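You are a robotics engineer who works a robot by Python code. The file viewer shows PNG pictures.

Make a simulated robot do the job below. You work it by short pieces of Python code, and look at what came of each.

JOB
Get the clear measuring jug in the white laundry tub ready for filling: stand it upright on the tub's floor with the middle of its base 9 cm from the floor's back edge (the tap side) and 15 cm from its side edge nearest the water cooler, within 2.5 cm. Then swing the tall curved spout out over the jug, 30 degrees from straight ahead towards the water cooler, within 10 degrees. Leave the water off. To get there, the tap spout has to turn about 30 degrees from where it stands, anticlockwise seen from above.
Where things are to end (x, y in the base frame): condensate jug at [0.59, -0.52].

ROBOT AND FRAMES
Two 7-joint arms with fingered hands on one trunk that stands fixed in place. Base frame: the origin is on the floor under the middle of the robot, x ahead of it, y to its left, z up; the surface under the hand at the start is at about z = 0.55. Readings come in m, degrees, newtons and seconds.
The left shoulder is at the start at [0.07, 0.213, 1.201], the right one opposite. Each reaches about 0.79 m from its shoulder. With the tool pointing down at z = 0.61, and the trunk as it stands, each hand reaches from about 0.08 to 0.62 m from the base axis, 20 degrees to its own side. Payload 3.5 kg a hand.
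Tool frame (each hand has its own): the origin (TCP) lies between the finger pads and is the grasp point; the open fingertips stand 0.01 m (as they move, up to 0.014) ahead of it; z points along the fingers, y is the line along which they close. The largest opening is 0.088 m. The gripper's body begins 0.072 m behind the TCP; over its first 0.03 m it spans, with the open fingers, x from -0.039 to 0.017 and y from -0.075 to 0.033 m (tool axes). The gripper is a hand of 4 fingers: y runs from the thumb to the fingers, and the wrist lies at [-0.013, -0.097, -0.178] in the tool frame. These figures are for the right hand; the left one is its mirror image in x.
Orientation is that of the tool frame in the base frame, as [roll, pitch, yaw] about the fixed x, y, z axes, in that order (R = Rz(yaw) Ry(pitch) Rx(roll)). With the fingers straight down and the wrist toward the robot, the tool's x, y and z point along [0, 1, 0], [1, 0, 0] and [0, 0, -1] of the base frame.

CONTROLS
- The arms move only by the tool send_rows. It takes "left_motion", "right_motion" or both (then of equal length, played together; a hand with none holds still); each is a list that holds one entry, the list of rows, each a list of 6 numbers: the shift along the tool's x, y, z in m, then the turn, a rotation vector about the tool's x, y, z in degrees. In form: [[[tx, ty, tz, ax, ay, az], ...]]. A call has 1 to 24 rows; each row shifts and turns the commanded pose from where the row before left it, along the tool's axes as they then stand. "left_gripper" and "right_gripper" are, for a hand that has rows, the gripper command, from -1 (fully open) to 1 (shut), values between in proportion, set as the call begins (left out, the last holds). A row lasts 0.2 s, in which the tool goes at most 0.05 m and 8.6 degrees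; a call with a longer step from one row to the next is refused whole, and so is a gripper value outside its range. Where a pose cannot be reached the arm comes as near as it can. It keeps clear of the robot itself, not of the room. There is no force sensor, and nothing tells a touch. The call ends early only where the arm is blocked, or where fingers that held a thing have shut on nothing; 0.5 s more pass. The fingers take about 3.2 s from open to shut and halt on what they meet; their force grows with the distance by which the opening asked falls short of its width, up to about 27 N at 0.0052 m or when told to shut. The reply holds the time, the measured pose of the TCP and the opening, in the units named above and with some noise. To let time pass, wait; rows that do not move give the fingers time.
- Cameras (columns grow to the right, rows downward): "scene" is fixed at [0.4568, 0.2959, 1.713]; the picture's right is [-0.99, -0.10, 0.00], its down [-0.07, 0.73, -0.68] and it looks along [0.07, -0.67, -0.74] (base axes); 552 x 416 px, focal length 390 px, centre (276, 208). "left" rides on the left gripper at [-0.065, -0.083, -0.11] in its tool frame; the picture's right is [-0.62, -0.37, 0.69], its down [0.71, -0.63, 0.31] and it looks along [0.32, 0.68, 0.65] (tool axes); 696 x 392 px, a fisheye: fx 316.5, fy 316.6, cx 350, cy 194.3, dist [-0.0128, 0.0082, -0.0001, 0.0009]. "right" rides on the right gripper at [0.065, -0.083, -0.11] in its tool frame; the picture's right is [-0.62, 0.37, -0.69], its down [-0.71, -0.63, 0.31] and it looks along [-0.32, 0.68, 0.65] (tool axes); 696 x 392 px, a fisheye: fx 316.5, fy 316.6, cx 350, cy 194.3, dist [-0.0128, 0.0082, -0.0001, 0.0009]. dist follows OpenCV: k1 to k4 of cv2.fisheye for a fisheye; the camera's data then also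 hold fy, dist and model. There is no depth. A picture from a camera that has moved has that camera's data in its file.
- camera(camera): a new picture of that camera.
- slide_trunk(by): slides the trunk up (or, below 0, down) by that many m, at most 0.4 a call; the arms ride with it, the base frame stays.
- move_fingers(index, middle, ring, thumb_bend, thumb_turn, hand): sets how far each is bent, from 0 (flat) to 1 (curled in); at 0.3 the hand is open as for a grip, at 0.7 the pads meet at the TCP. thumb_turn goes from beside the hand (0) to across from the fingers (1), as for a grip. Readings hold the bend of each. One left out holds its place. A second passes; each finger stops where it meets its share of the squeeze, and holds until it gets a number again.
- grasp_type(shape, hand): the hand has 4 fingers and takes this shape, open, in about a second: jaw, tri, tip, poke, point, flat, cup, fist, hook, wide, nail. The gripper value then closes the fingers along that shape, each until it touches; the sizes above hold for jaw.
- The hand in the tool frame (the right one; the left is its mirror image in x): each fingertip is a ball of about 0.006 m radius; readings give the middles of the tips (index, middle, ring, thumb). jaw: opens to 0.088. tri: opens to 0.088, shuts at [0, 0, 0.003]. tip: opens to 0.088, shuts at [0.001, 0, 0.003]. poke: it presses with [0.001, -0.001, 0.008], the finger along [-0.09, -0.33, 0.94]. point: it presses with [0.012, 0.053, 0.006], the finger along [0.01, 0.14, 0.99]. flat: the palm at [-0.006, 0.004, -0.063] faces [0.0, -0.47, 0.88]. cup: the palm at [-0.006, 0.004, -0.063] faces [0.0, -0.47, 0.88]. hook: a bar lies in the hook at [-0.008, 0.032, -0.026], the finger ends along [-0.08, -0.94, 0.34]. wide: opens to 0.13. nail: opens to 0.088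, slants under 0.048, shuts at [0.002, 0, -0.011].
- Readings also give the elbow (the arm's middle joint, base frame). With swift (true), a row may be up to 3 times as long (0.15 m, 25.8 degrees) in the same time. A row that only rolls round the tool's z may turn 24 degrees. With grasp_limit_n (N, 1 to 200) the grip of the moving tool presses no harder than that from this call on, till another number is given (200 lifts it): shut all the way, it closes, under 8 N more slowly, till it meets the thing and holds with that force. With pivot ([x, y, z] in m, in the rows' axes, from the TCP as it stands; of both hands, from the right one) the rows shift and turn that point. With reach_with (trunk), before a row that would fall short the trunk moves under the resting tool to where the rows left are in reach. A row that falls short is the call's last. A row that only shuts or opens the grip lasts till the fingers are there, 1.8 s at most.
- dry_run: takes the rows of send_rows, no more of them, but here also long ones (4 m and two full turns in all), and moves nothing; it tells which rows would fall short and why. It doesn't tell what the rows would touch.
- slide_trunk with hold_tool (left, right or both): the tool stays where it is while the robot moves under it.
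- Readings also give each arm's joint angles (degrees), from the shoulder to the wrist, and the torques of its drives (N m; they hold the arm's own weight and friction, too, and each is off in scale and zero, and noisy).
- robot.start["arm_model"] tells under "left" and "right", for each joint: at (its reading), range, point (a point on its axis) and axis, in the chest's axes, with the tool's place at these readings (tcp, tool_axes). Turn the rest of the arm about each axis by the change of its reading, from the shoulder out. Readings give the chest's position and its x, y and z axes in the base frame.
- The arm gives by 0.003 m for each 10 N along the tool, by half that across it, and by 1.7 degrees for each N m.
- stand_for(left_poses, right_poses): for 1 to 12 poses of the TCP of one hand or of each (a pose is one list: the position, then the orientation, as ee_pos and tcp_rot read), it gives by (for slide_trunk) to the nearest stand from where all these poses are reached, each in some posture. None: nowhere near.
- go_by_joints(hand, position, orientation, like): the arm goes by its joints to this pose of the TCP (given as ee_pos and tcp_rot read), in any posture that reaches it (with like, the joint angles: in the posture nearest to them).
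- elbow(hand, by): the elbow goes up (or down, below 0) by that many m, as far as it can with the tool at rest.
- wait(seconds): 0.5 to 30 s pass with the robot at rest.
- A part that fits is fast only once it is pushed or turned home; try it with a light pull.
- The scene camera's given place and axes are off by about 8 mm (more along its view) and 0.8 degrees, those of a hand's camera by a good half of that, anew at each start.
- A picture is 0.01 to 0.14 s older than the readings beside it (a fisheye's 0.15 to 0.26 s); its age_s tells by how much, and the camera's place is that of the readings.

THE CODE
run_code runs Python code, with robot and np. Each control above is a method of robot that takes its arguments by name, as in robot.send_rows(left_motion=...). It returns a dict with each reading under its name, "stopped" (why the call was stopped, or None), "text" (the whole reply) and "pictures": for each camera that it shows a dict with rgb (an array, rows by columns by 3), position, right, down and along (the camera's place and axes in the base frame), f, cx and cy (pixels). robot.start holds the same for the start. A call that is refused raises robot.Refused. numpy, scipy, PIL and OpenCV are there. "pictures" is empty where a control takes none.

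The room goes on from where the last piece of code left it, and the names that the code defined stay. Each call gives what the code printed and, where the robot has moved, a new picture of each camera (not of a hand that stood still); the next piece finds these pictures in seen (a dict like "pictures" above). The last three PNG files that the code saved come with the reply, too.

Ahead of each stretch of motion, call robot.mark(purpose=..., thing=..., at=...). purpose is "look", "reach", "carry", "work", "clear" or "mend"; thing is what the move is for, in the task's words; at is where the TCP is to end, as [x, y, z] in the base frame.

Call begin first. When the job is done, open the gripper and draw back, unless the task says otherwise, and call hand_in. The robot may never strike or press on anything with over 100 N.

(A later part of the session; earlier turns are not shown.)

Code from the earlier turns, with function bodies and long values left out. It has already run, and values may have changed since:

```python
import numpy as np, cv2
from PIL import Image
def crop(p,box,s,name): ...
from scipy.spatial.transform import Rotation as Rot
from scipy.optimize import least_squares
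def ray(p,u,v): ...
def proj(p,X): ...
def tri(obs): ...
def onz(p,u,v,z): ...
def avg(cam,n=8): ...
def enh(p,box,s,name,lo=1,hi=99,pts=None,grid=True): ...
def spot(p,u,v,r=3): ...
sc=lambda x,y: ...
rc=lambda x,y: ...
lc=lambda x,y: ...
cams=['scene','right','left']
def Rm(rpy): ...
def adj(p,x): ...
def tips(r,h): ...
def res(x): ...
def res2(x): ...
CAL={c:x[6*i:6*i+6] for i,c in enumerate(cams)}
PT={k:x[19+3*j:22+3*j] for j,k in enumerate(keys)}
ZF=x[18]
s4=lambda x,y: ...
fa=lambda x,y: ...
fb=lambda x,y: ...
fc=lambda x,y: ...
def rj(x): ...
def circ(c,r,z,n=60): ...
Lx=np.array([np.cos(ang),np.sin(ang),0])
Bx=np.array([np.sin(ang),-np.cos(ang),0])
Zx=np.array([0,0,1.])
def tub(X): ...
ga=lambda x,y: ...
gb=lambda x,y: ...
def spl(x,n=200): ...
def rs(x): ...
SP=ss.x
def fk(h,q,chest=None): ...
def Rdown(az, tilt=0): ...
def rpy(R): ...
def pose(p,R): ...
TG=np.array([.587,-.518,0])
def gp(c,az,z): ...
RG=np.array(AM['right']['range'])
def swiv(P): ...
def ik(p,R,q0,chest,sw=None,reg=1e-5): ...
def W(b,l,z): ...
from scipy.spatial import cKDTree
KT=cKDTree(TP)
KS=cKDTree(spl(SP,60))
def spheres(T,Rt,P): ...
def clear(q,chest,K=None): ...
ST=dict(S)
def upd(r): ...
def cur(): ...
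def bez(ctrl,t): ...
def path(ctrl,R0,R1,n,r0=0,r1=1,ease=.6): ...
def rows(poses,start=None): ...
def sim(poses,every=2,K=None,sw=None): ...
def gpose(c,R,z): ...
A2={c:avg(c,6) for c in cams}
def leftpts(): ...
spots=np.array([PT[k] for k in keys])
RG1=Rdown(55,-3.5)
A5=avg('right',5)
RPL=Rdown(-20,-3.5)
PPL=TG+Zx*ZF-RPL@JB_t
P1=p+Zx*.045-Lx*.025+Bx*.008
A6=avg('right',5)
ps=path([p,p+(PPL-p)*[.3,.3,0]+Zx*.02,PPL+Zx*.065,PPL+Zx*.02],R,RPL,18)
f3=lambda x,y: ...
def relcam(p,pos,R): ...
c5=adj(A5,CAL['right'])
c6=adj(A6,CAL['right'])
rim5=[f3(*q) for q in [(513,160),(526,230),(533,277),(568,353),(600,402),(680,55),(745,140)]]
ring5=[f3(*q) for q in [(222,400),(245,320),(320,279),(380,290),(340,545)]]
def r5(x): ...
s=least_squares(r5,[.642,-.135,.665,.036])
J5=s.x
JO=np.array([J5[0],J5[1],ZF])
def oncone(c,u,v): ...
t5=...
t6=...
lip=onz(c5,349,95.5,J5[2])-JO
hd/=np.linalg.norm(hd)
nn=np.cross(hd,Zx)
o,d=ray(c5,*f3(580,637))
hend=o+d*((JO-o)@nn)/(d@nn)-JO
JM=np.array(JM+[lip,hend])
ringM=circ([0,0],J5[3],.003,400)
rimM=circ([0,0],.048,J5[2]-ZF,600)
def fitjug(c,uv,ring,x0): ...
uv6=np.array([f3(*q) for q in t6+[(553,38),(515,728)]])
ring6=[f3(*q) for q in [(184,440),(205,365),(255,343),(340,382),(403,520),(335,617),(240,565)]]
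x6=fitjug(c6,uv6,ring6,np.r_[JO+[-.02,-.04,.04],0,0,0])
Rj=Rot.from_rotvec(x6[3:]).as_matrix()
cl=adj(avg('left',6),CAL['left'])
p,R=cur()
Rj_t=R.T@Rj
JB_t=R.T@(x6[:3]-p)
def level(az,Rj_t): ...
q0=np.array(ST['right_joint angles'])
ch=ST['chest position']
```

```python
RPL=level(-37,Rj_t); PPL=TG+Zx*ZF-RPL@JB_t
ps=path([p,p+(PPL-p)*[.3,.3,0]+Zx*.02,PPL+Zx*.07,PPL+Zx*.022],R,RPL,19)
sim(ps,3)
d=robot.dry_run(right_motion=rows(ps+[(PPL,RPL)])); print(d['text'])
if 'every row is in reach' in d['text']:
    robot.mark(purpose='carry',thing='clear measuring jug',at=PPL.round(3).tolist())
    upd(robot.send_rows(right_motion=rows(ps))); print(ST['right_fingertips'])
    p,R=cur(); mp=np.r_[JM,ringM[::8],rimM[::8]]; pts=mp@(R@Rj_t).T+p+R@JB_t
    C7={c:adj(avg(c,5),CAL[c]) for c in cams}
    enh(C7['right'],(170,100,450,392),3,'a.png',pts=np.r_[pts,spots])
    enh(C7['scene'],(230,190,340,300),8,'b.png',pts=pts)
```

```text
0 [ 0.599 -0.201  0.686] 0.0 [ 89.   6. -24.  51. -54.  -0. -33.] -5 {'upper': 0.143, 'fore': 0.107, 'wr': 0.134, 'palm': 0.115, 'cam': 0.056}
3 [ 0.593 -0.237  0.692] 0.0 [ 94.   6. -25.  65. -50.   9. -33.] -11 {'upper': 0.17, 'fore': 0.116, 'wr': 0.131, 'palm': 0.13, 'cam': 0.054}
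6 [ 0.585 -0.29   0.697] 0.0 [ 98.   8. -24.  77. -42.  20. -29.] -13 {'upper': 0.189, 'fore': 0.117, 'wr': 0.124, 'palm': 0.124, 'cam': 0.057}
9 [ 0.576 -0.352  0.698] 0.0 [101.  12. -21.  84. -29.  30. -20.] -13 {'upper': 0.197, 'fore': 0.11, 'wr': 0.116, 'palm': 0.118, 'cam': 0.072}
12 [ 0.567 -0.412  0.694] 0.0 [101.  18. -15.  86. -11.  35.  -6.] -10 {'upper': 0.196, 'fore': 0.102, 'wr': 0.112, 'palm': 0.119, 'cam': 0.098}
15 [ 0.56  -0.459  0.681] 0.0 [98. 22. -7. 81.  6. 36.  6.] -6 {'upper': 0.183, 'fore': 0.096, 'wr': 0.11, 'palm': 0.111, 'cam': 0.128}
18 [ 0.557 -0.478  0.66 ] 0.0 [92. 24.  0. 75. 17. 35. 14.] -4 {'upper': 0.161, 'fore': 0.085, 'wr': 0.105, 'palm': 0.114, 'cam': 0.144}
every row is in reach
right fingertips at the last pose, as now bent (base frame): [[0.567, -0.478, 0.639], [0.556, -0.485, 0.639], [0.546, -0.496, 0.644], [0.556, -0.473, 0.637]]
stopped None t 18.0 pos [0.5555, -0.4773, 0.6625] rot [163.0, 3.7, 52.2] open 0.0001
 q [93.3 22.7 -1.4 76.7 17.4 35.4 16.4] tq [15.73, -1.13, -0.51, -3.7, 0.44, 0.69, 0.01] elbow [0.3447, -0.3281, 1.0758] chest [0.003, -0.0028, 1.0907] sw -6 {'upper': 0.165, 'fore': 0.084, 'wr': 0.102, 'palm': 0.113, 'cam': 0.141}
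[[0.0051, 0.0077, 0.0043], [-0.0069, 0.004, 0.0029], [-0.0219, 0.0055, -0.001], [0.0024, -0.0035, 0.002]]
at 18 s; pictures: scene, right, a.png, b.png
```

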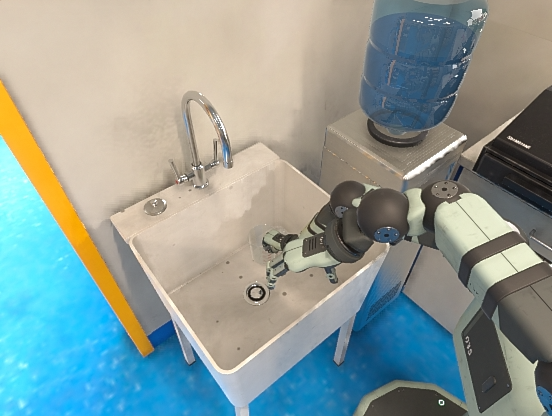

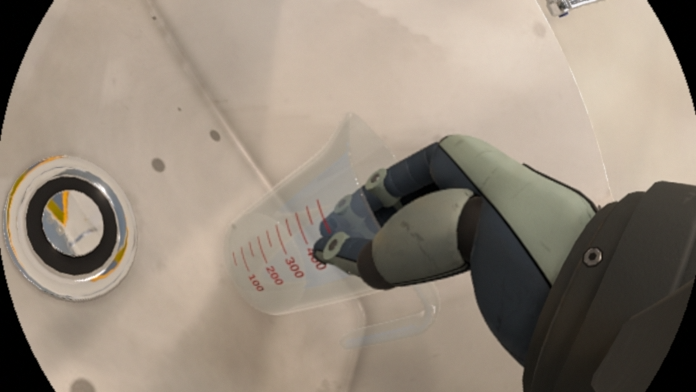

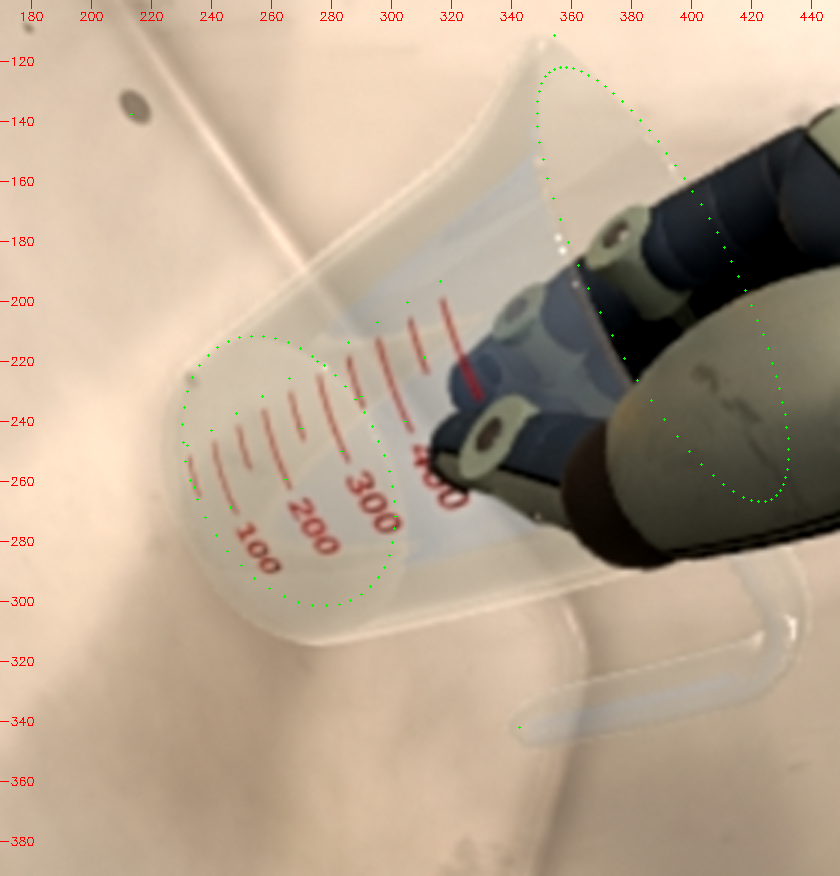

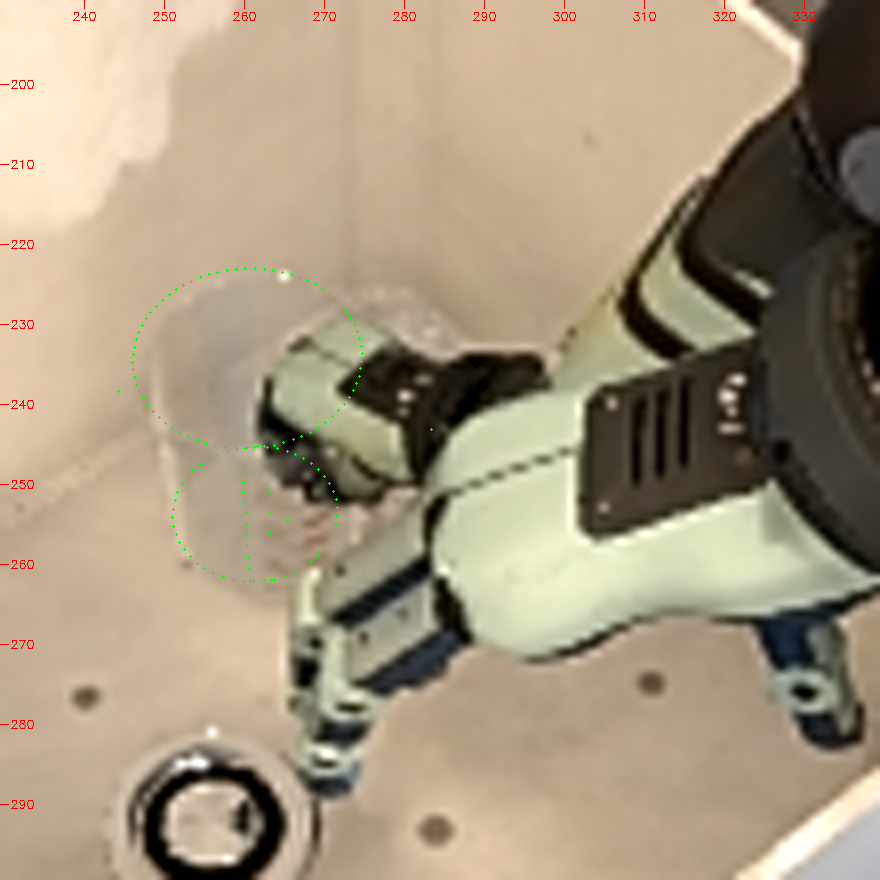

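```python
c=C7['right']
print('back',[tub(onz(c,*f3(*q),ZF)).round(3) for q in [(200,128),(290,252)]])
print('side',[tub(onz(c,*f3(*q),ZF)).round(3) for q in [(566,750),(532,860)]])
print('s1',tub(onz(c,*f3(135,107),ZF)).round(3),tub(PT['s1']).round(3))
print('TG',tub(TG).round(3),'given',tub([.59,-.52,0]).round(3))
t7=[(442,298),(409,318),(377,337),(348,356),(318,374),(290,392),(263,409),(238,426),(213,442),(190,458),(428,373),(413,433),(364,410),(349,463),(303,441),(290,490),(237,516),(200,497),(545,40),(519,727)]
p,R=cur()
x7=fitjug(c,np.array([f3(*q) for q in t7]),[],np.r_[p+R@JB_t,Rot.from_matrix(R@Rj_t).as_rotvec()]); Rj=Rot.from_rotvec(x7[3:]).as_matrix()
print(x7[:3],Rj[:,2],p+R@JB_t)
```

```text
back [array([ 0.192, -0.009,  0.549]), array([ 0.193, -0.062,  0.549])]
side [array([ 0.136, -0.257,  0.549]), array([ 0.086, -0.255,  0.549])]
s1 [0.169 0.007 0.549] [0.165 0.005 0.549]
TG [ 0.102 -0.1    0.   ] given [ 0.105 -0.099  0.   ]
rms 0.42
[ 0.58572397 -0.51945774  0.57185727] [ 6.02384978e-03 -6.86524330e-04  9.99981621e-01] [ 0.58542468 -0.51809788  0.5737994 ]
at 18 s; pictures: none, as the robot has not moved
```

```python
p,R=cur(); PD=p+(np.array([.587,-.519,ZF-.002])-x7[:3])
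upd(robot.send_rows(right_motion=rows(path([p,PD],R,R,5)))); print(ST['right_fingertips'],PD)
c8=adj(avg('right',5),CAL['right'])
enh(c8,(170,100,450,392),3,'a.png',pts=np.r_[mp@Rj.T+[.587,-.519,ZF],spots])
```

```text
stopped None t 19.4 pos [0.5569, -0.4765, 0.6409] rot [162.8, 3.5, 52.4] open 0.0001
 q [88.  22.1  0.1 71.  17.4 34.5 16.9] tq [13.95, -0.33, -0.38, -3.03, 0.3, 0.26, 0.05] elbow [0.3416, -0.3216, 1.0529] chest [0.0042, -0.0009, 1.09] sw -7 {'upper': 0.143, 'fore': 0.073, 'wr': 0.1, 'palm': 0.116, 'cam': 0.14}
[[0.0051, 0.0077, 0.0043], [-0.0069, 0.004, 0.0029], [-0.0219, 0.0055, -0.001], [0.0024, -0.0035, 0.002]] [ 0.55677603 -0.47684226  0.63782222]
at 19 s; pictures: scene, right, a.png
```

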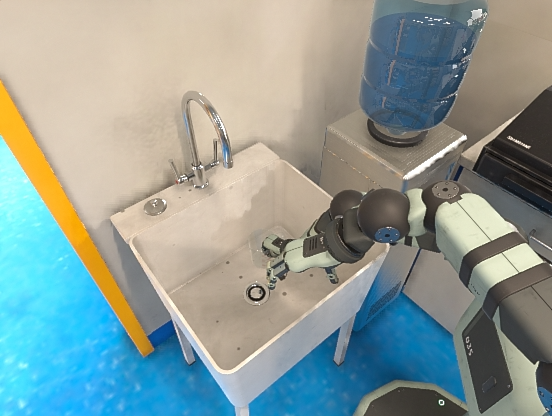

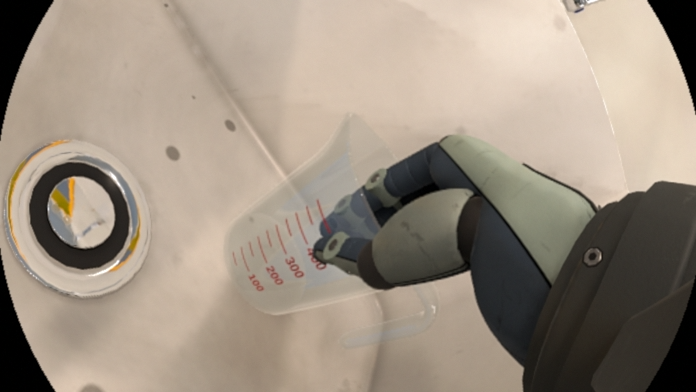

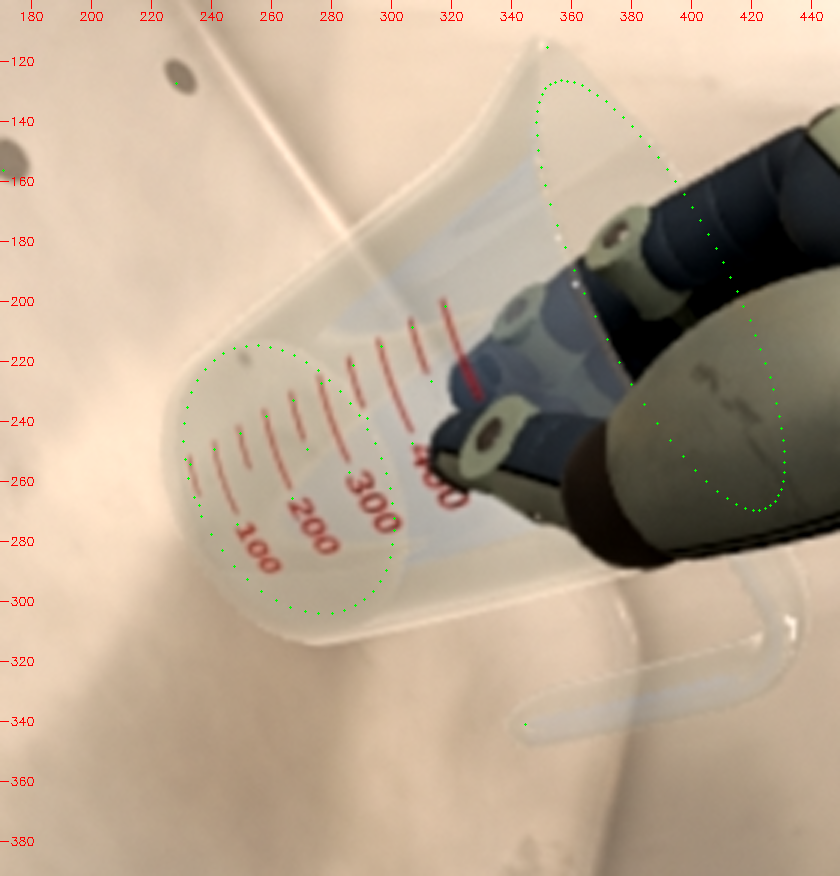

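```python
p,R=cur()
upd(robot.send_rows(right_motion=rows(path([p,p-Zx*.004],R,R,2)))); print(ST['right_fingertips'])
c9=adj(avg('right',5),CAL['right'])
enh(c9,(170,100,450,392),3,'a.png',pts=np.r_[mp@Rj.T+[.587,-.519,ZF],spots])
d=np.abs(c9['fl']-c8['fl']).mean(2); Image.fromarray(np.clip(d*10,0,255).astype(np.uint8)).save('b.png')
```

```text
stopped None t 20.0 pos [0.5581, -0.4764, 0.6402] rot [162.4, 3.7, 52.3] open 0.0001
 q [87.4 22.   0.3 70.  17.5 34.3 16.9] tq [10.99, -0.9, 0.58, -1.44, -0.32, -0.48, -0.02] elbow [0.3431, -0.3244, 1.0495] chest [0.0018, -0.0002, 1.0894] sw -7 {'upper': 0.14, 'fore': 0.071, 'wr': 0.098, 'palm': 0.116, 'cam': 0.139}
[[0.0048, 0.0079, 0.003], [-0.0069, 0.004, 0.0029], [-0.0219, 0.0055, -0.001], [0.0003, -0.0042, 0.0013]]
at 20 s; pictures: scene, a.png, b.png
```

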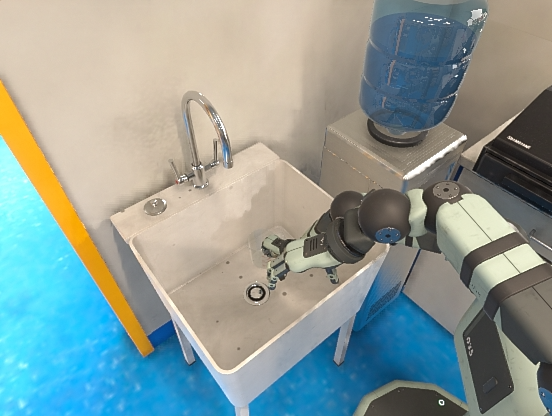

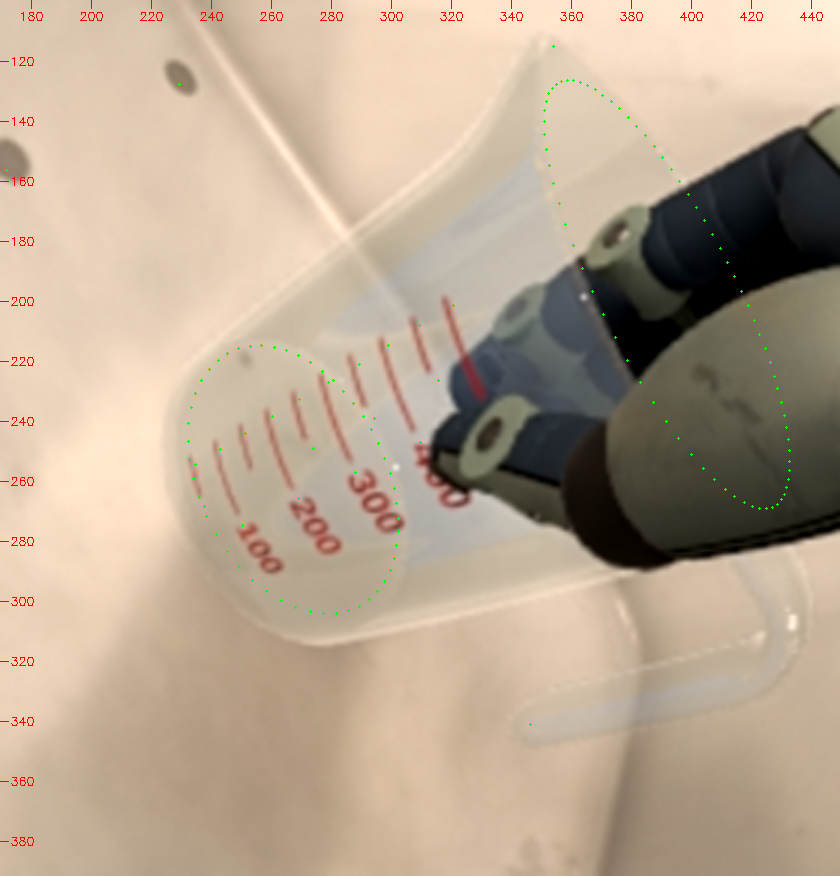

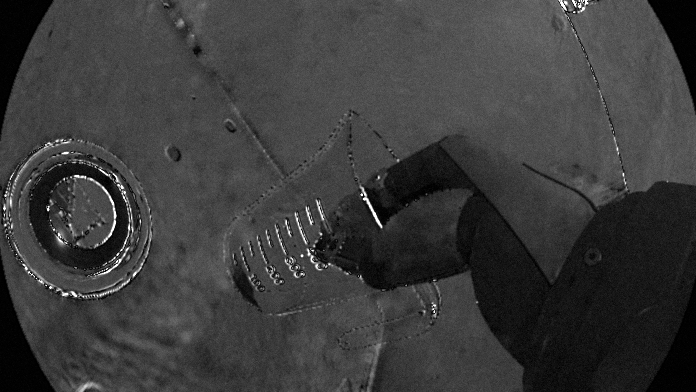

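```python
p,R=cur()
robot.mark(purpose='clear',thing='clear measuring jug',at=(p+Zx*.07).round(3).tolist())
upd(robot.send_rows(right_motion=[[[0]*6]],right_gripper=0.1)); print(ST['right_fingertips'])
C2={c:adj(A2[c],CAL[c]) for c in cams}
enh(C2['right'],(380,25,550,160),6,'a.png',pts=spl(SP,20))
p,R=cur()
def Rside(az,pitch,sg):
    a=np.radians(az); t=np.radians(pitch); z=np.array([np.cos(a)*np.cos(t),np.sin(a)*np.cos(t),-np.sin(t)]); y=sg*np.array([-np.sin(a),np.cos(a),0]); return np.stack([np.cross(y,z),y,z],1)
AX=np.array([SP[0],SP[1],0]); D=np.array([np.cos(SP[2]),np.sin(SP[2]),0])
def swing(pg,Rg,deg,n):
    u=np.arange(1,n+1)/n; u=.5*u+.5*(1-np.cos(np.pi*u))/2
    return [(AX+Q@(pg-AX),Q@Rg) for Q in [Rot.from_euler('z',deg*v,degrees=True).as_matrix() for v in u]]
KL=leftpts()
KB=cKDTree(np.concatenate([circ(W(-.03,-.55,0),.14,z) for z in np.linspace(1.0,1.5,15)]))
def summ(poses):
    q=np.array(ST['right_joint angles']); ch=ST['chest position']; Q=[];E=[];cl=[]
    for a,b in poses:
        q,e=ik(a,b,q,ch); Q.append(q);E.append(e); cl.append([min(clear(q,ch,K).values()) for K in(KT,KL,KS,KB)])
    Q=np.array(Q); print('  err',round(max(E),4),'margin',np.minimum(Q-RG[:,0],RG[:,1]-Q).min(0).round(0),'tub,left,spout,bottle',np.min(cl,0),'qend',Q[-1].round(0),'sw',round(swiv(fk('right',q,ch)[2])),'travel',np.abs(np.diff(Q,axis=0)).sum().round(0))
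for sg,az,pitch in [(-1,-45,0),(-1,-25,0),(-1,-30,25),(1,-45,0),(1,-45,25),(1,-55,15),(1,-45,45)]:
    t=np.radians(pitch); pg=AX+D*SP[3]*(1+np.cos(t))+Zx*(SP[4]+SP[3]*np.sin(t)-.01); Rg=Rside(az,pitch,sg); pre=pg-Rg[:,2]*.07
    ps=path([p,p+Zx*.07],R,R,3)+path([p+Zx*.07,p+Zx*.25,pre-Rg[:,2]*.06,pre],R,Rg,18)+path([pre,pg],Rg,Rg,4)+swing(pg,Rg,30,6)
    print(sg,az,pitch,pg.round(3),'rot',np.degrees(Rot.from_matrix(R.T@Rg).magnitude()).round(0)); summ(ps)
```

```text
stopped None t 21.7 pos [0.5576, -0.4777, 0.6341] rot [162.8, 3.7, 52.5] open 0.0392
 q [86.8 21.9  0.5 69.6 17.5 34.3 17. ] tq [15.43, 0.21, -0.52, -2.98, 0.42, 0.49, 0.07] elbow [0.3398, -0.3229, 1.0446] chest [0.0029, -0.0019, 1.0892] sw -7 {'upper': 0.137, 'fore': 0.07, 'wr': 0.099, 'palm': 0.115, 'cam': 0.14}
[[0.0051, 0.0259, 0.0033], [-0.0094, 0.0249, 0.0029], [-0.0228, 0.0266, 0.0003], [0.0005, -0.0255, 0.0023]]
-1 -45 0 [ 0.644 -0.43   1.1  ] rot 117.0
  err 0.0 margin [ 35.   5. 123.  40.   0.  56.  31.] tub,left,spout,bottle [0.081 0.003 0.041 0.208] qend [135.   3. -20. 101.  45.  36. 136.] sw -20 travel 815.0
-1 -25 0 [ 0.644 -0.43   1.1  ] rot 107.0
  err 0.0 margin [ 27.  22. 111.  29.   0.  49.  27.] tub,left,spout,bottle [0.081 0.022 0.042 0.155] qend [141.  10. -36. 105.  -3.  53. 102.] sw -15 travel 805.0
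-1 -30 25 [ 0.651 -0.436  1.141] rot 97.0
  err 0.0 margin [  8.  29. 123.  35.   0.  74.  78.] tub,left,spout,bottle [0.081 0.022 0.039 0.157] qend [162.  38.   3.  94.  38.  20.  58.] sw 34 travel 641.0
1 -45 0 [ 0.644 -0.43   1.1  ] rot 104.0
  err 0.0 margin [31.  0. 81. 19.  0. 52. 49.] tub,left,spout,bottle [ 0.081 -0.005  0.042  0.025] qend [ 135.   42.  -43.   66.  -84.   12. -122.] sw 12 travel 767.0
1 -45 25 [ 0.651 -0.436  1.141] rot 92.0
  err 0.0 margin [ 10.  15. 103.  28.  12.  73.  82.] tub,left,spout,bottle [0.081 0.062 0.038 0.043] qend [142.  42. -34.  46. -72. -22. -87.] sw 29 travel 610.0
1 -55 15 [ 0.647 -0.432  1.125] rot 91.0
  err 0.0 margin [ 12.   8. 101.  27.  18.  74.  67.] tub,left,spout,bottle [0.081 0.033 0.04  0.059] qend [ 148.   31.  -46.   76.  -66.    4. -105.] sw 7 travel 559.0
1 -45 45 [ 0.664 -0.45   1.169] rot 85.0
  err 0.003 margin [ 13.  26. 110.   9.  34.  32.  49.] tub,left,spout,bottle [0.081 0.101 0.036 0.114] qend [ 124.   42.   30.   11.   -0.  -83. -123.] sw 66 travel 778.0
at 22 s; pictures: scene, right, a.png
```

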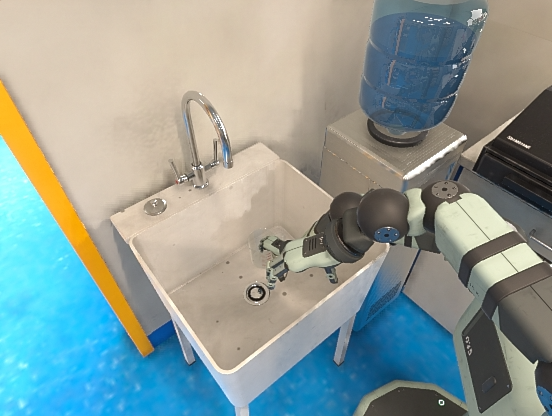

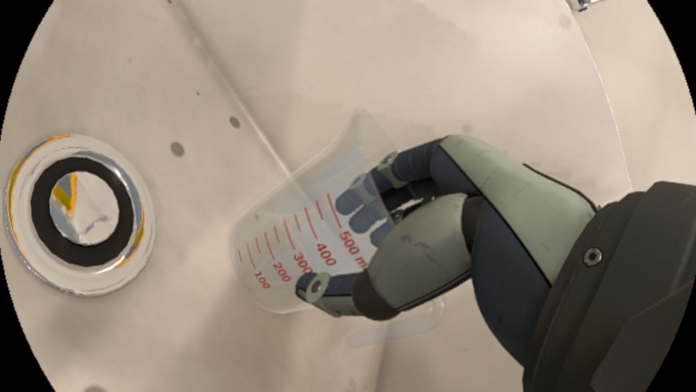

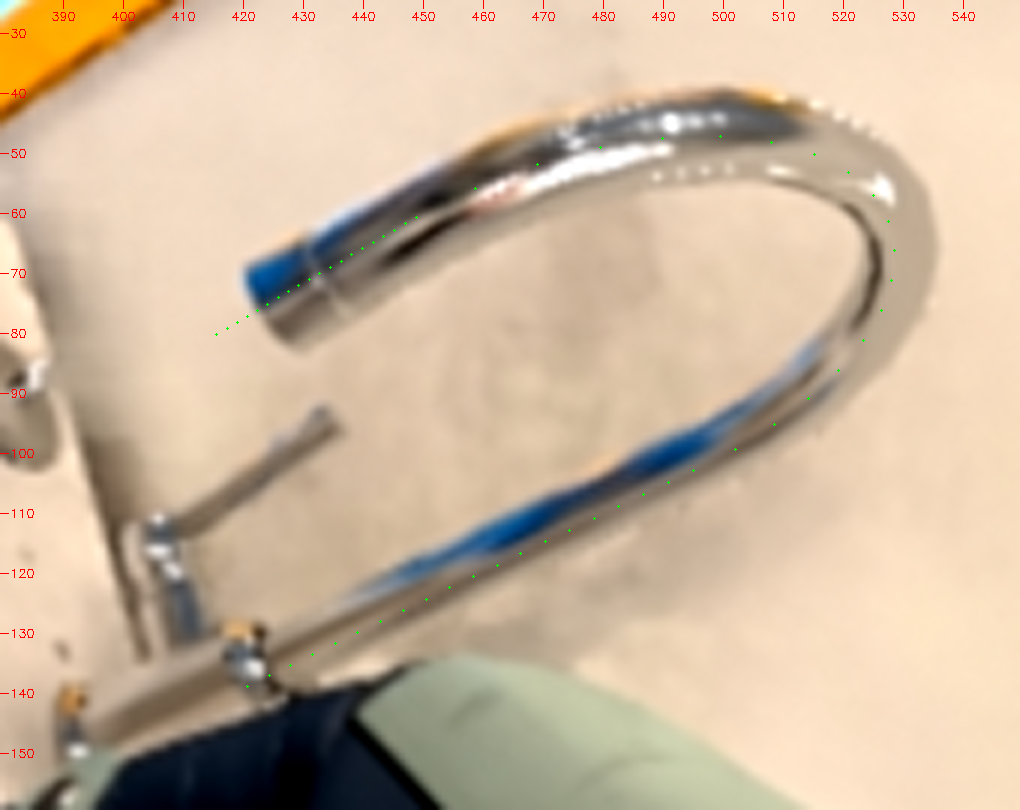

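```python
ch_real=list(ST['chest position'])
for dz in [.11,.17]:
    ST['chest position']=list(np.array(ch_real)+Zx*dz); KL=leftpts(); p1=p+Zx*dz
    for sg,az,pitch in [(-1,-45,15),(-1,-35,10),(-1,-25,10),(-1,-35,25),(-1,-45,35),(1,-55,15),(1,-60,25)]:
        t=np.radians(pitch); pg=AX+D*SP[3]*(1+np.cos(t))+Zx*(SP[4]+SP[3]*np.sin(t)-.01); Rg=Rside(az,pitch,sg); pre=pg-Rg[:,2]*.07
        ps=path([p1,p1+Zx*.12,pre-Rg[:,2]*.04-Zx*.03,pre],R,Rg,18)+path([pre,pg],Rg,Rg,4)+swing(pg,Rg,30,6)
        print(dz,sg,az,pitch,pg.round(3),'rot',np.degrees(Rot.from_matrix(R.T@Rg).magnitude()).round(0)); summ(ps)
ST['chest position']=ch_real
```

```text
0.11 -1 -45 15 [ 0.647 -0.432  1.125] rot 111.0
  err 0.0 margin [ 38.  12. 115.  40.   0.  60.  45.] tub,left,spout,bottle [0.12  0.025 0.04  0.222] qend [132.  11. -13.  99.  43.  33. 119.] sw -11 travel 759.0
0.11 -1 -35 10 [ 0.645 -0.431  1.117] rot 107.0
  err 0.0 margin [ 38.  18. 110.  41.   0.  51.  34.] tub,left,spout,bottle [0.12  0.023 0.042 0.192] qend [132.  13. -19. 103.  29.  48. 115.] sw -12 travel 747.0
0.11 -1 -25 10 [ 0.645 -0.431  1.117] rot 102.0
  err 0.0 margin [ 36.  27. 108.  38.   0.  47.  32.] tub,left,spout,bottle [0.121 0.047 0.042 0.159] qend [132.  13. -32. 104.  -1.  53.  98.] sw -16 travel 779.0
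0.11 -1 -35 25 [ 0.651 -0.436  1.141] rot 100.0
  err 0.0 margin [ 24.  26. 117.  45.   0.  66.  61.] tub,left,spout,bottle [0.122 0.035 0.039 0.192] qend [146.  30.  -4.  99.  34.  32.  79.] sw 16 travel 662.0
0.11 -1 -45 35 [ 0.657 -0.442  1.156] rot 104.0
  err 0.0 margin [ 29.  15. 114.  25.   0.  58.  73.] tub,left,spout,bottle [0.122 0.018 0.036 0.237] qend [141.  14. -10.  88.  38.   6.  89.] sw -3 travel 819.0
0.11 1 -55 15 [ 0.647 -0.432  1.125] rot 91.0
  err 0.0 margin [32.  4. 87. 28.  0. 67. 65.] tub,left,spout,bottle [ 0.117 -0.007  0.04   0.064] qend [ 122.   27.  -57.   74.  -84.   31. -107.] sw -18 travel 594.0
0.11 1 -60 25 [ 0.651 -0.436  1.141] rot 82.0
  err 0.0 margin [24.  9. 99. 33. 19. 74. 74.] tub,left,spout,bottle [0.122 0.012 0.038 0.081] qend [136.  27. -48.  78. -65.  12. -98.] sw -4 travel 516.0
0.17 -1 -45 15 [ 0.647 -0.432  1.125] rot 111.0
  err 0.0 margin [ 49.  12. 112.  33.   0.  58.  38.] tub,left,spout,bottle [0.13  0.046 0.04  0.221] qend [121.   8. -14.  96.  44.  35. 129.] sw -18 travel 777.0
0.17 -1 -35 10 [ 0.645 -0.431  1.117] rot 107.0
  err 0.0 margin [ 51.  17. 102.  46.   0.  47.  29.] tub,left,spout,bottle [0.13  0.061 0.042 0.188] qend [119.  10. -20.  98.  35.  50. 129.] sw -21 travel 764.0
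0.17 -1 -25 10 [ 0.645 -0.431  1.117] rot 102.0
  err 0.0 margin [ 37.  46.  13.  38.   7.   1. 104.] tub,left,spout,bottle [0.13  0.213 0.042 0.091] qend [133.  57.  -1. 100. -16.  56.  35.] sw 39 travel 999.0
0.17 -1 -35 25 [ 0.651 -0.436  1.141] rot 100.0
  err 0.0 margin [ 34.  27. 114.  46.   0.  65.  55.] tub,left,spout,bottle [0.131 0.052 0.039 0.21 ] qend [136.  27.  -7.  98.  30.  37.  86.] sw 9 travel 664.0
0.17 -1 -45 35 [ 0.657 -0.442  1.156] rot 104.0
  err 0.0 margin [ 36.  17. 116.  24.   0.  65.  68.] tub,left,spout,bottle [0.131 0.04  0.036 0.238] qend [134.  16.  -8.  89.  39.  12.  94.] sw -3 travel 795.0
0.17 1 -55 15 [ 0.647 -0.432  1.125] rot 91.0
  err 0.0 margin [ 43.   2.  34.  30.   0.  11. 101.] tub,left,spout,bottle [ 0.133 -0.001  0.04   0.129] qend [  72.   11. -113.   72.  -82.  104.  -55.] sw -104 travel 679.0
0.17 1 -60 25 [ 0.651 -0.436  1.141] rot 82.0
  err 0.0 margin [33.  8. 94. 34. 11. 73. 75.] tub,left,spout,bottle [ 0.133 -0.003  0.038  0.086] qend [122.  25. -53.  75. -73.  26. -97.] sw -18 travel 516.0
at 22 s; pictures: none, as the robot has not moved
```

```python
q0=np.array(ST['right_joint angles'])
def handpts(T,Rt): return T+np.array([[.005,.05,0],[-.023,.05,0],[0,-.05,0],[0,.055,-.03],[-.03,.055,-.03],[0,-.05,-.03]])@Rt.T
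dz=.15; ch=np.array(ch_real)+Zx*dz
ST['chest position']=list(ch); KL=leftpts()
for sg,az,pitch in [(-1,-45,0),(-1,-35,0),(-1,-35,15),(-1,-25,0),(-1,-25,15)]:
    t=np.radians(pitch); pg=AX+D*SP[3]*(1+np.cos(t))+Zx*(SP[4]+SP[3]*np.sin(t)-.01); Rg=Rside(az,pitch,sg); pre=pg-Rg[:,2]*.07
    for sw in [20,45,70]:
        q1,e=ik(pre,Rg,np.array([110,30,20,90,50,0,60.]),ch,sw)
        QQ=np.linspace(q0,q1,21)[1:]; ps=[fk('right',q,ch)[:2] for q in QQ]
        print(az,pitch,sw,round(e,4),q1.round(0),'joint path clear',np.min([[min(clear(q,ch,K).values()) for K in(KT,KL,KS,KB)] for q in QQ],0),'fing',round(min(KS.query(handpts(*a))[0].min() for a in ps),3))
        summ(ps+path([pre,pg],Rg,Rg,4)+swing(pg,Rg,30,6))
ST['chest position']=ch_real
```

```text
-45 0 20 0.0005 [ 95. -18. -12.  59.  84. -15. 144.] joint path clear [0.136 0.063 0.064 0.269] fing 0.061
  err 0.0 margin [ 67.   5. 110.  27.   0.  80.   5.] tub,left,spout,bottle [0.136 0.063 0.041 0.257] qend [102.  -6. -30.  92.  52.  32. 167.] sw -46 travel 753.0
-45 0 45 0.0007 [ 95. -18. -12.  59.  84. -15. 144.] joint path clear [0.136 0.062 0.064 0.269] fing 0.062
  err 0.0 margin [ 67.   5. 110.  27.   0.  80.   5.] tub,left,spout,bottle [0.136 0.062 0.041 0.257] qend [102.  -6. -29.  92.  52.  32. 167.] sw -46 travel 754.0
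-45 0 70 0.001 [ 95. -18. -12.  59.  84. -15. 144.] joint path clear [0.136 0.062 0.065 0.269] fing 0.062
  err 0.0 margin [ 67.   5. 110.  27.   0.  80.   5.] tub,left,spout,bottle [0.136 0.062 0.041 0.257] qend [102.  -6. -29.  92.  52.  32. 167.] sw -46 travel 754.0
-35 0 20 0.0002 [103. -12.  -1.  78.  84.   4. 155.] joint path clear [0.137 0.051 0.083 0.268] fing 0.07
  err 0.0 margin [ 62.  11. 108.  50.   0.  63.  13.] tub,left,spout,bottle [0.137 0.051 0.042 0.238] qend [107.   4. -24.  94.  50.  52. 158.] sw -35 travel 634.0
-35 0 45 0.0004 [103. -12.  -1.  78.  84.   4. 155.] joint path clear [0.137 0.051 0.083 0.268] fing 0.07
  err 0.0 margin [ 62.  11. 108.  50.   0.  63.  13.] tub,left,spout,bottle [0.137 0.051 0.042 0.238] qend [107.   4. -24.  94.  50.  52. 158.] sw -35 travel 634.0
-35 0 70 0.0005 [103. -12.  -1.  78.  84.   4. 155.] joint path clear [0.137 0.051 0.083 0.268] fing 0.07
  err 0.0 margin [ 62.  11. 108.  50.   0.  63.  13.] tub,left,spout,bottle [0.137 0.051 0.042 0.238] qend [107.   4. -24.  94.  50.  52. 158.] sw -35 travel 634.0
-35 15 20 0.0001 [119.  -2.  14.  84.  84.   6. 133.] joint path clear [0.14  0.04  0.061 0.266] fing 0.05
  err 0.0 margin [ 40.  21. 110.  43.   0.  69.  39.] tub,left,spout,bottle [0.14  0.04  0.041 0.24 ] qend [130.  17. -16. 101.  28.  46. 108.] sw -8 travel 612.0
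-35 15 45 0.0002 [119.  -2.  14.  84.  84.   7. 133.] joint path clear [0.14  0.04  0.061 0.266] fing 0.05
  err 0.0 margin [ 40.  21. 110.  43.   0.  69.  39.] tub,left,spout,bottle [0.14  0.04  0.041 0.24 ] qend [130.  17. -16. 101.  28.  46. 108.] sw -8 travel 612.0
-35 15 70 0.0004 [119.  -2.  14.  84.  84.   7. 133.] joint path clear [0.14  0.04  0.061 0.266] fing 0.05
  err 0.0 margin [ 40.  21. 110.  43.   0.  69.  39.] tub,left,spout,bottle [0.14  0.04  0.041 0.24 ] qend [130.  17. -16. 101.  28.  46. 108.] sw -8 travel 612.0
-25 0 20 0.0002 [107.  -6.   2.  91.  84.  20. 162.] joint path clear [0.136 0.067 0.095 0.267] fing 0.074
  err 0.0 margin [ 60.  17. 107.  48.   0.  52.  10.] tub,left,spout,bottle [0.136 0.067 0.042 0.207] qend [106.   4. -32.  96.  37.  63. 154.] sw -41 travel 638.0
-25 0 45 0.0003 [107.  -6.   2.  91.  84.  20. 162.] joint path clear [0.136 0.067 0.095 0.267] fing 0.074
  err 0.0 margin [ 60.  17. 107.  48.   0.  52.  10.] tub,left,spout,bottle [0.136 0.067 0.042 0.207] qend [106.   4. -32.  96.  37.  63. 154.] sw -41 travel 638.0
-25 0 70 0.0005 [107.  -6.   3.  91.  84.  20. 162.] joint path clear [0.136 0.068 0.095 0.267] fing 0.074
  err 0.0 margin [ 60.  17. 106.  48.   0.  52.  10.] tub,left,spout,bottle [0.136 0.068 0.042 0.207] qend [106.   5. -32.  96.  37.  63. 154.] sw -41 travel 638.0
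-25 15 20 0.0001 [123.   8.  18.  96.  84.  23. 134.] joint path clear [0.138 0.067 0.072 0.264] fing 0.063
  err 0.0 margin [ 38.  31. 110.  41.   0.  65.  38.] tub,left,spout,bottle [0.138 0.067 0.041 0.205] qend [131.  18. -27. 102.  -1.  50.  90.] sw -9 travel 637.0
-25 15 45 0.0002 [123.   8.  18.  96.  84.  23. 134.] joint path clear [0.138 0.067 0.072 0.264] fing 0.063
  err 0.0 margin [ 38.  31. 110.  41.   0.  65.  38.] tub,left,spout,bottle [0.138 0.067 0.041 0.205] qend [131.  18. -27. 102.  -1.  50.  90.] sw -9 travel 637.0
-25 15 70 0.0004 [123.   8.  18.  96.  84.  23. 134.] joint path clear [0.138 0.067 0.072 0.263] fing 0.063
  err 0.0 margin [ 37.  31. 110.  41.   0.  65.  38.] tub,left,spout,bottle [0.138 0.067 0.041 0.205] qend [131.  18. -27. 102.  -1.  50.  90.] sw -9 travel 637.0
at 22 s; pictures: none, as the robot has not moved
```

```python
cs=adj(avg('scene',4),CAL['scene'])
cc=[onz(cs,*q,.975) for q in [(326.5,126),(405,180),(467,136),(397,133)]]; print([tub(a).round(3) for a in cc])
BC=cc[3]
bp=np.concatenate([circ(BC,.135,z) for z in np.linspace(1.1,1.45,8)]); KB=cKDTree(bp)
enh(cs,(300,0,520,220),3,'a.png',pts=bp)
ST['chest position']=list(ch)
for sg,az,pitch in [(1,-45,10),(1,-55,10),(1,-55,25),(1,-65,15),(1,-60,35)]:
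    t=np.radians(pitch); pg=AX+D*SP[3]*(1+np.cos(t))+Zx*(SP[4]+SP[3]*np.sin(t)-.01); Rg=Rside(az,pitch,sg); pre=pg-Rg[:,2]*.07
    for sw in [15,40,65]:
        q1,e=ik(pre,Rg,np.array([110,40,0,90,-40,0,-100.]),ch,sw)
        QQ=np.linspace(q0,q1,21)[1:]; ps=[fk('right',q,ch)[:2] for q in QQ]
        print(az,pitch,sw,round(e,4),q1.round(0),'joint path clear',np.min([[min(clear(q,ch,K).values()) for K in(KT,KL,KS,KB)] for q in QQ],0),'fing',round(min(KS.query(handpts(*a))[0].min() for a in ps),3))
        summ(ps+path([pre,pg],Rg,Rg,4)+swing(pg,Rg,30,6))
ST['chest position']=ch_real
```

```text
[array([ 0.127, -0.397,  0.975]), array([-0.188, -0.389,  0.975]), array([-0.184, -0.696,  0.975]), array([-0.038, -0.541,  0.975])]
-45 10 15 0.0 [ 139.   25.  -14.  115.  -32.   55. -123.] joint path clear [0.134 0.158 0.062 0.211] fing 0.042
  err 0.0 margin [ 52.   0.  41.  28.  27.   4. 115.] tub,left,spout,bottle [0.134 0.02  0.041 0.105] qend [  73.   11. -106.   73.  -50.  111.  -35.] sw -103 travel 607.0
-45 10 40 0.0 [ 140.   45.    1.  116.  -25.   51. -143.] joint path clear [0.134 0.205 0.066 0.126] fing 0.03
  err 0.0 margin [ 52.   0.  41.  28.  27.   4. 115.] tub,left,spout,bottle [0.134 0.022 0.041 0.105] qend [  73.   11. -106.   73.  -50.  111.  -35.] sw -103 travel 608.0
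-45 10 65 0.0 [ 130.   65.   25.  116.  -16.   49. -161.] joint path clear [0.119 0.225 0.082 0.068] fing 0.046
  err 0.0 margin [ 52.   0.  41.  28.  27.   4. 115.] tub,left,spout,bottle [0.119 0.022 0.041 0.105] qend [  73.   11. -106.   73.  -50.  111.  -35.] sw -103 travel 609.0
-55 10 15 0.0 [138.  21.   4. 114.  16.  60. -88.] joint path clear [0.14  0.134 0.057 0.238] fing 0.031
  err 0.0 margin [ 45.   0.  49.  30.  45.  14. 128.] tub,left,spout,bottle [0.14  0.01  0.041 0.123] qend [ 77.   2. -98.  86. -37. 101. -26.] sw -98 travel 531.0
-55 10 40 0.0 [ 135.   41.   17.  114.   10.   62. -116.] joint path clear [0.135 0.2   0.062 0.15 ] fing 0.028
  err 0.0 margin [ 45.   0.  49.  30.  45.  14. 128.] tub,left,spout,bottle [0.135 0.01  0.041 0.123] qend [ 77.   2. -98.  86. -37. 101. -26.] sw -98 travel 537.0
-55 10 65 0.0 [ 121.   59.   40.  114.    1.   63. -146.] joint path clear [0.107 0.223 0.083 0.09 ] fing 0.055
  err 0.0 margin [ 45.   0.  49.  30.  45.  14. 128.] tub,left,spout,bottle [0.107 0.01  0.041 0.123] qend [ 77.   2. -98.  86. -37. 101. -26.] sw -98 travel 544.0
-55 25 15 0.0 [150.  20.  -2. 109.  10.  33. -83.] joint path clear [0.142 0.131 0.031 0.232] fing 0.025
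  err 0.0 margin [32.  8. 92. 35.  6. 79. 76.] tub,left,spout,bottle [0.142 0.003 0.031 0.07 ] qend [122.  28. -54.  69. -78.  21. -96.] sw -15 travel 504.0
-55 25 40 0.0 [147.  40.  18. 109.  25.  36. -99.] joint path clear [0.137 0.168 0.036 0.15 ] fing 0.015
  err 0.0 margin [31.  9. 94. 35.  7. 80. 75.] tub,left,spout,bottle [0.137 0.007 0.036 0.069] qend [123.  29. -53.  69. -77.  20. -97.] sw -14 travel 506.0
-55 25 65 0.0 [ 133.   58.   47.  108.   38.   41. -115.] joint path clear [0.133 0.183 0.051 0.095] fing 0.023
  err 0.0 margin [30. 10. 95. 35.  8. 81. 74.] tub,left,spout,bottle [0.133 0.01  0.038 0.068] qend [124.  29. -52.  69. -76.  18. -98.] sw -12 travel 509.0
-65 15 15 0.0 [135.  17.  15. 106.  45.  47. -64.] joint path clear [0.141 0.097 0.051 0.255] fing 0.027
  err 0.0 margin [39.  3. 77. 36.  0. 56. 76.] tub,left,spout,bottle [ 0.141 -0.006  0.04   0.106] qend [108.  13. -70.  82. -84.  56. -96.] sw -44 travel 535.0
-65 15 40 0.0 [129.  35.  36. 105.  52.  56. -83.] joint path clear [0.137 0.137 0.058 0.189] fing 0.026
  err 0.0 margin [39.  3. 77. 36.  0. 57. 76.] tub,left,spout,bottle [ 0.137 -0.007  0.04   0.106] qend [108.  13. -70.  82. -84.  56. -96.] sw -44 travel 540.0
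-65 15 65 0.0 [ 113.   50.   63.  105.   53.   64. -105.] joint path clear [0.109 0.163 0.081 0.134] fing 0.053
  err 0.0 margin [39.  3. 77. 36.  0. 57. 76.] tub,left,spout,bottle [ 0.109 -0.007  0.04   0.106] qend [108.  13. -70.  82. -84.  56. -96.] sw -44 travel 541.0
-60 35 15 0.0 [151.  19.   0.  99.  15.  14. -75.] joint path clear [0.143 0.123 0.012 0.237] fing 0.04
  err 0.0 margin [ 26.  15. 103.  45.  22.  82.  84.] tub,left,spout,bottle [0.143 0.034 0.012 0.085] qend [133.  30. -44.  69. -62.   1. -88.] sw -1 travel 458.0
-60 35 40 0.0 [147.  38.  23.  98.  34.  19. -90.] joint path clear [0.139 0.153 0.016 0.163] fing 0.032
  err 0.0 margin [ 25.  16. 104.  45.  23.  82.  83.] tub,left,spout,bottle [0.139 0.039 0.016 0.085] qend [133.  31. -43.  69. -61.  -0. -89.] sw 0 travel 458.0
-60 35 65 0.0 [ 132.   52.   54.   96.   50.   28. -105.] joint path clear [0.136 0.166 0.029 0.115] fing 0.027
  err 0.0 margin [ 25.  18. 106.  44.  25.  82.  82.] tub,left,spout,bottle [0.136 0.039 0.029 0.085] qend [134.  32. -41.  70. -59.  -2. -90.] sw 3 travel 461.0
at 22 s; pictures: a.png
```

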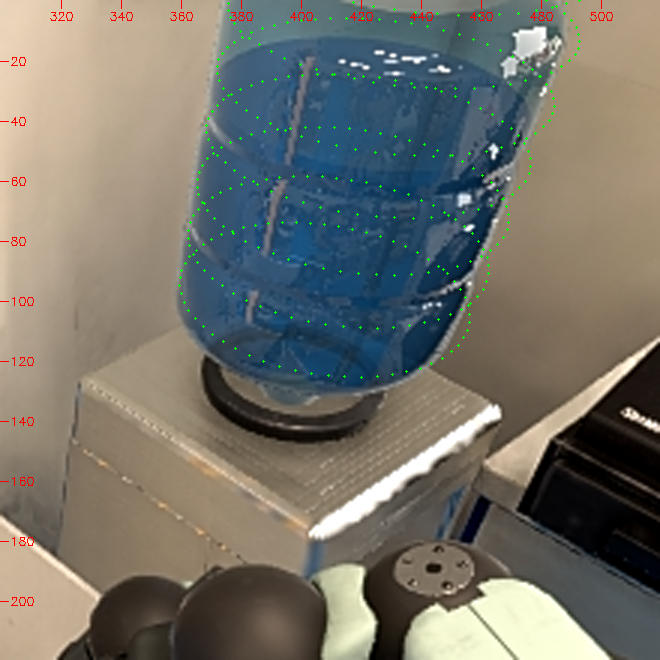

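```python
q_real=list(ST['right_joint angles'])
ST['chest position']=list(ch)
for az,pitch in [(-55,10),(-60,15),(-55,20),(-60,25),(-65,20)]:
    t=np.radians(pitch); pg=AX+D*SP[3]*(1+np.cos(t))+Zx*(SP[4]+SP[3]*np.sin(t)-.01); Rg=Rside(az,pitch,1); pre=pg-Rg[:,2]*.09
    for sw in [30,50,70]:
        q1,e=ik(pre,Rg,np.array([110,40,0,90,-40,0,-100.]),ch,sw)
        QQ=np.linspace(q0,q1,41)[1:]; ps=[fk('right',q,ch)[:2] for q in QQ]
        print(az,pitch,sw,round(e,4),q1.round(0),'joint path clear',np.min([[min(clear(q,ch,K).values()) for K in(KT,KL,KS,KB)] for q in QQ],0),'fing',round(min(KS.query(handpts(*a))[0].min() for a in ps),3))
        ST['right_joint angles']=q1
        sg=swing(pg,Rg,30,6)
        summ(path([pre,pg],Rg,Rg,4)+sg+path([sg[-1][0],sg[-1][0]-sg[-1][1][:,2]*.1],sg[-1][1],sg[-1][1],4))
ST['chest position']=ch_real; ST['right_joint angles']=q_real
```

```text
-55 10 30 0.0 [137.  32.  15. 117.  23.  64. -97.] joint path clear [0.133 0.162 0.068 0.188] fing 0.031
  err 0.0 margin [28. 50. 98. 30.  1. 53. 21.] tub,left,spout,bottle [0.183 0.166 0.041 0.033] qend [ 142.   41.  -49.  107.  -83.   16. -151.] sw 7 travel 376.0
-55 10 50 0.0 [ 132.   48.   27.  117.   15.   66. -122.] joint path clear [0.124 0.206 0.079 0.125] fing 0.041
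  err 0.0 margin [  7.  68. 102.  30.  25.  52.  14.] tub,left,spout,bottle [0.183 0.215 0.041 0.042] qend [ 163.   54.  -45.  111.  -59.    6. -158.] sw 32 travel 370.0
-55 10 70 0.0 [ 116.   62.   47.  117.    4.   67. -149.] joint path clear [0.088 0.208 0.102 0.085] fing 0.074
  err 0.0 margin [  0.  61. 102.  30.  32.  51.   0.] tub,left,spout,bottle [0.183 0.221 0.041 0.031] qend [ 170.   58.  -45.  111.  -52.    4. -160.] sw 39 travel 435.0
-60 15 30 0.0 [137.  30.  23. 112.  43.  54. -79.] joint path clear [0.134 0.13  0.061 0.205] fing 0.025
  err 0.0 margin [ 12.  53. 102.  30.  24.  62.  27.] tub,left,spout,bottle [0.204 0.142 0.04  0.062] qend [ 158.   41.  -45.  114.  -60.   15. -145.] sw 20 travel 384.0
-60 15 50 0.0 [129.  44.  41. 112.  47.  59. -95.] joint path clear [0.129 0.155 0.073 0.149] fing 0.035
  err 0.0 margin [  0.  68. 105.  29.  38.  57.  21.] tub,left,spout,bottle [0.204 0.174 0.04  0.051] qend [ 170.   50.  -42.  115.  -46.   11. -150.] sw 35 travel 414.0
-60 15 70 0.0 [ 113.   56.   65.  112.   48.   65. -113.] joint path clear [0.093 0.175 0.098 0.11 ] fing 0.069
  err 0.0002 margin [44. 43. 52. 27. 46. 52.  0.] tub,left,spout,bottle [0.204 0.195 0.04  0.038] qend [  78.  104.   95.  117.    5.    5. -170.] sw 83 travel 411.0
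-55 20 30 0.0 [147.  32.  13. 115.  24.  45. -91.] joint path clear [0.134 0.144 0.047 0.185] fing 0.011
  err 0.0 margin [  0.  56. 103.  32.  37.  71.  32.] tub,left,spout,bottle [0.222 0.158 0.039 0.047] qend [ 170.   46.  -44.  109.  -47.   -1. -140.] sw 31 travel 357.0
-55 20 50 0.0 [ 141.   48.   30.  114.   33.   48. -104.] joint path clear [0.132 0.163 0.057 0.126] fing 0.015
  err 0.0 margin [  0.  69. 103.  32.  37.  68.  19.] tub,left,spout,bottle [0.222 0.182 0.039 0.039] qend [ 170.   46.  -44.  109.  -47.   -1. -140.] sw 31 travel 426.0
-55 20 70 0.0 [ 124.   60.   56.  114.   41.   52. -118.] joint path clear [0.117 0.177 0.08  0.091] fing 0.05
  err 0.0 margin [41. 43. 73. 33. 49. 64.  0.] tub,left,spout,bottle [0.222 0.195 0.039 0.031] qend [ 119.  104.   74.  110.   29.   -5. -171.] sw 97 travel 336.0
-60 25 30 0.0 [147.  30.  18. 109.  35.  36. -82.] joint path clear [0.135 0.121 0.038 0.196] fing 0.017
  err 0.0 margin [  0.  54. 107.  34.  44.  79.  38.] tub,left,spout,bottle [0.243 0.136 0.038 0.063] qend [ 170.   39.  -40.  110.  -40.    2. -129.] sw 28 travel 370.0
-60 25 50 0.0 [139.  44.  38. 108.  46.  41. -93.] joint path clear [0.133 0.136 0.048 0.143] fing 0.015
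  err 0.0 margin [  3.  43. 105.  35.  34.  74.   4.] tub,left,spout,bottle [0.243 0.155 0.038 0.037] qend [ 167.  104.   42.  109.   50.    5. -167.] sw 110 travel 425.0
-60 25 70 0.0 [ 122.   55.   65.  107.   56.   47. -105.] joint path clear [0.124 0.147 0.072 0.112] fing 0.049
  err 0.0 margin [37. 48. 80. 34. 33. 68.  7.] tub,left,spout,bottle [0.243 0.167 0.038 0.035] qend [ 133.   99.   67.  110.   40.    2. -163.] sw 100 travel 312.0
-65 20 30 0.0 [138.  27.  27. 107.  51.  44. -72.] joint path clear [0.135 0.108 0.051 0.219] fing 0.024
  err 0.0 margin [  0.  52. 109.  27.  38.  71.  34.] tub,left,spout,bottle [0.226 0.123 0.039 0.075] qend [ 170.   43.  -38.  117.  -37.   15. -137.] sw 31 travel 380.0
-65 20 50 0.0 [128.  40.  47. 105.  60.  51. -84.] joint path clear [0.133 0.129 0.063 0.169] fing 0.033
  err 0.0 margin [  0.  65. 102.  27.  30.  64.  15.] tub,left,spout,bottle [0.226 0.148 0.039 0.046] qend [ 170.   43.  -38.  117.  -37.   15. -137.] sw 31 travel 491.0
-65 20 70 0.0 [112.  49.  73. 104.  67.  59. -97.] joint path clear [0.105 0.143 0.09  0.138] fing 0.064
  err 0.0 margin [42. 45. 77. 27. 25. 57.  5.] tub,left,spout,bottle [0.226 0.162 0.039 0.04 ] qend [ 128.  102.   65.  117.   30.   13. -165.] sw 98 travel 345.0
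at 22 s; pictures: none, as the robot has not moved
```

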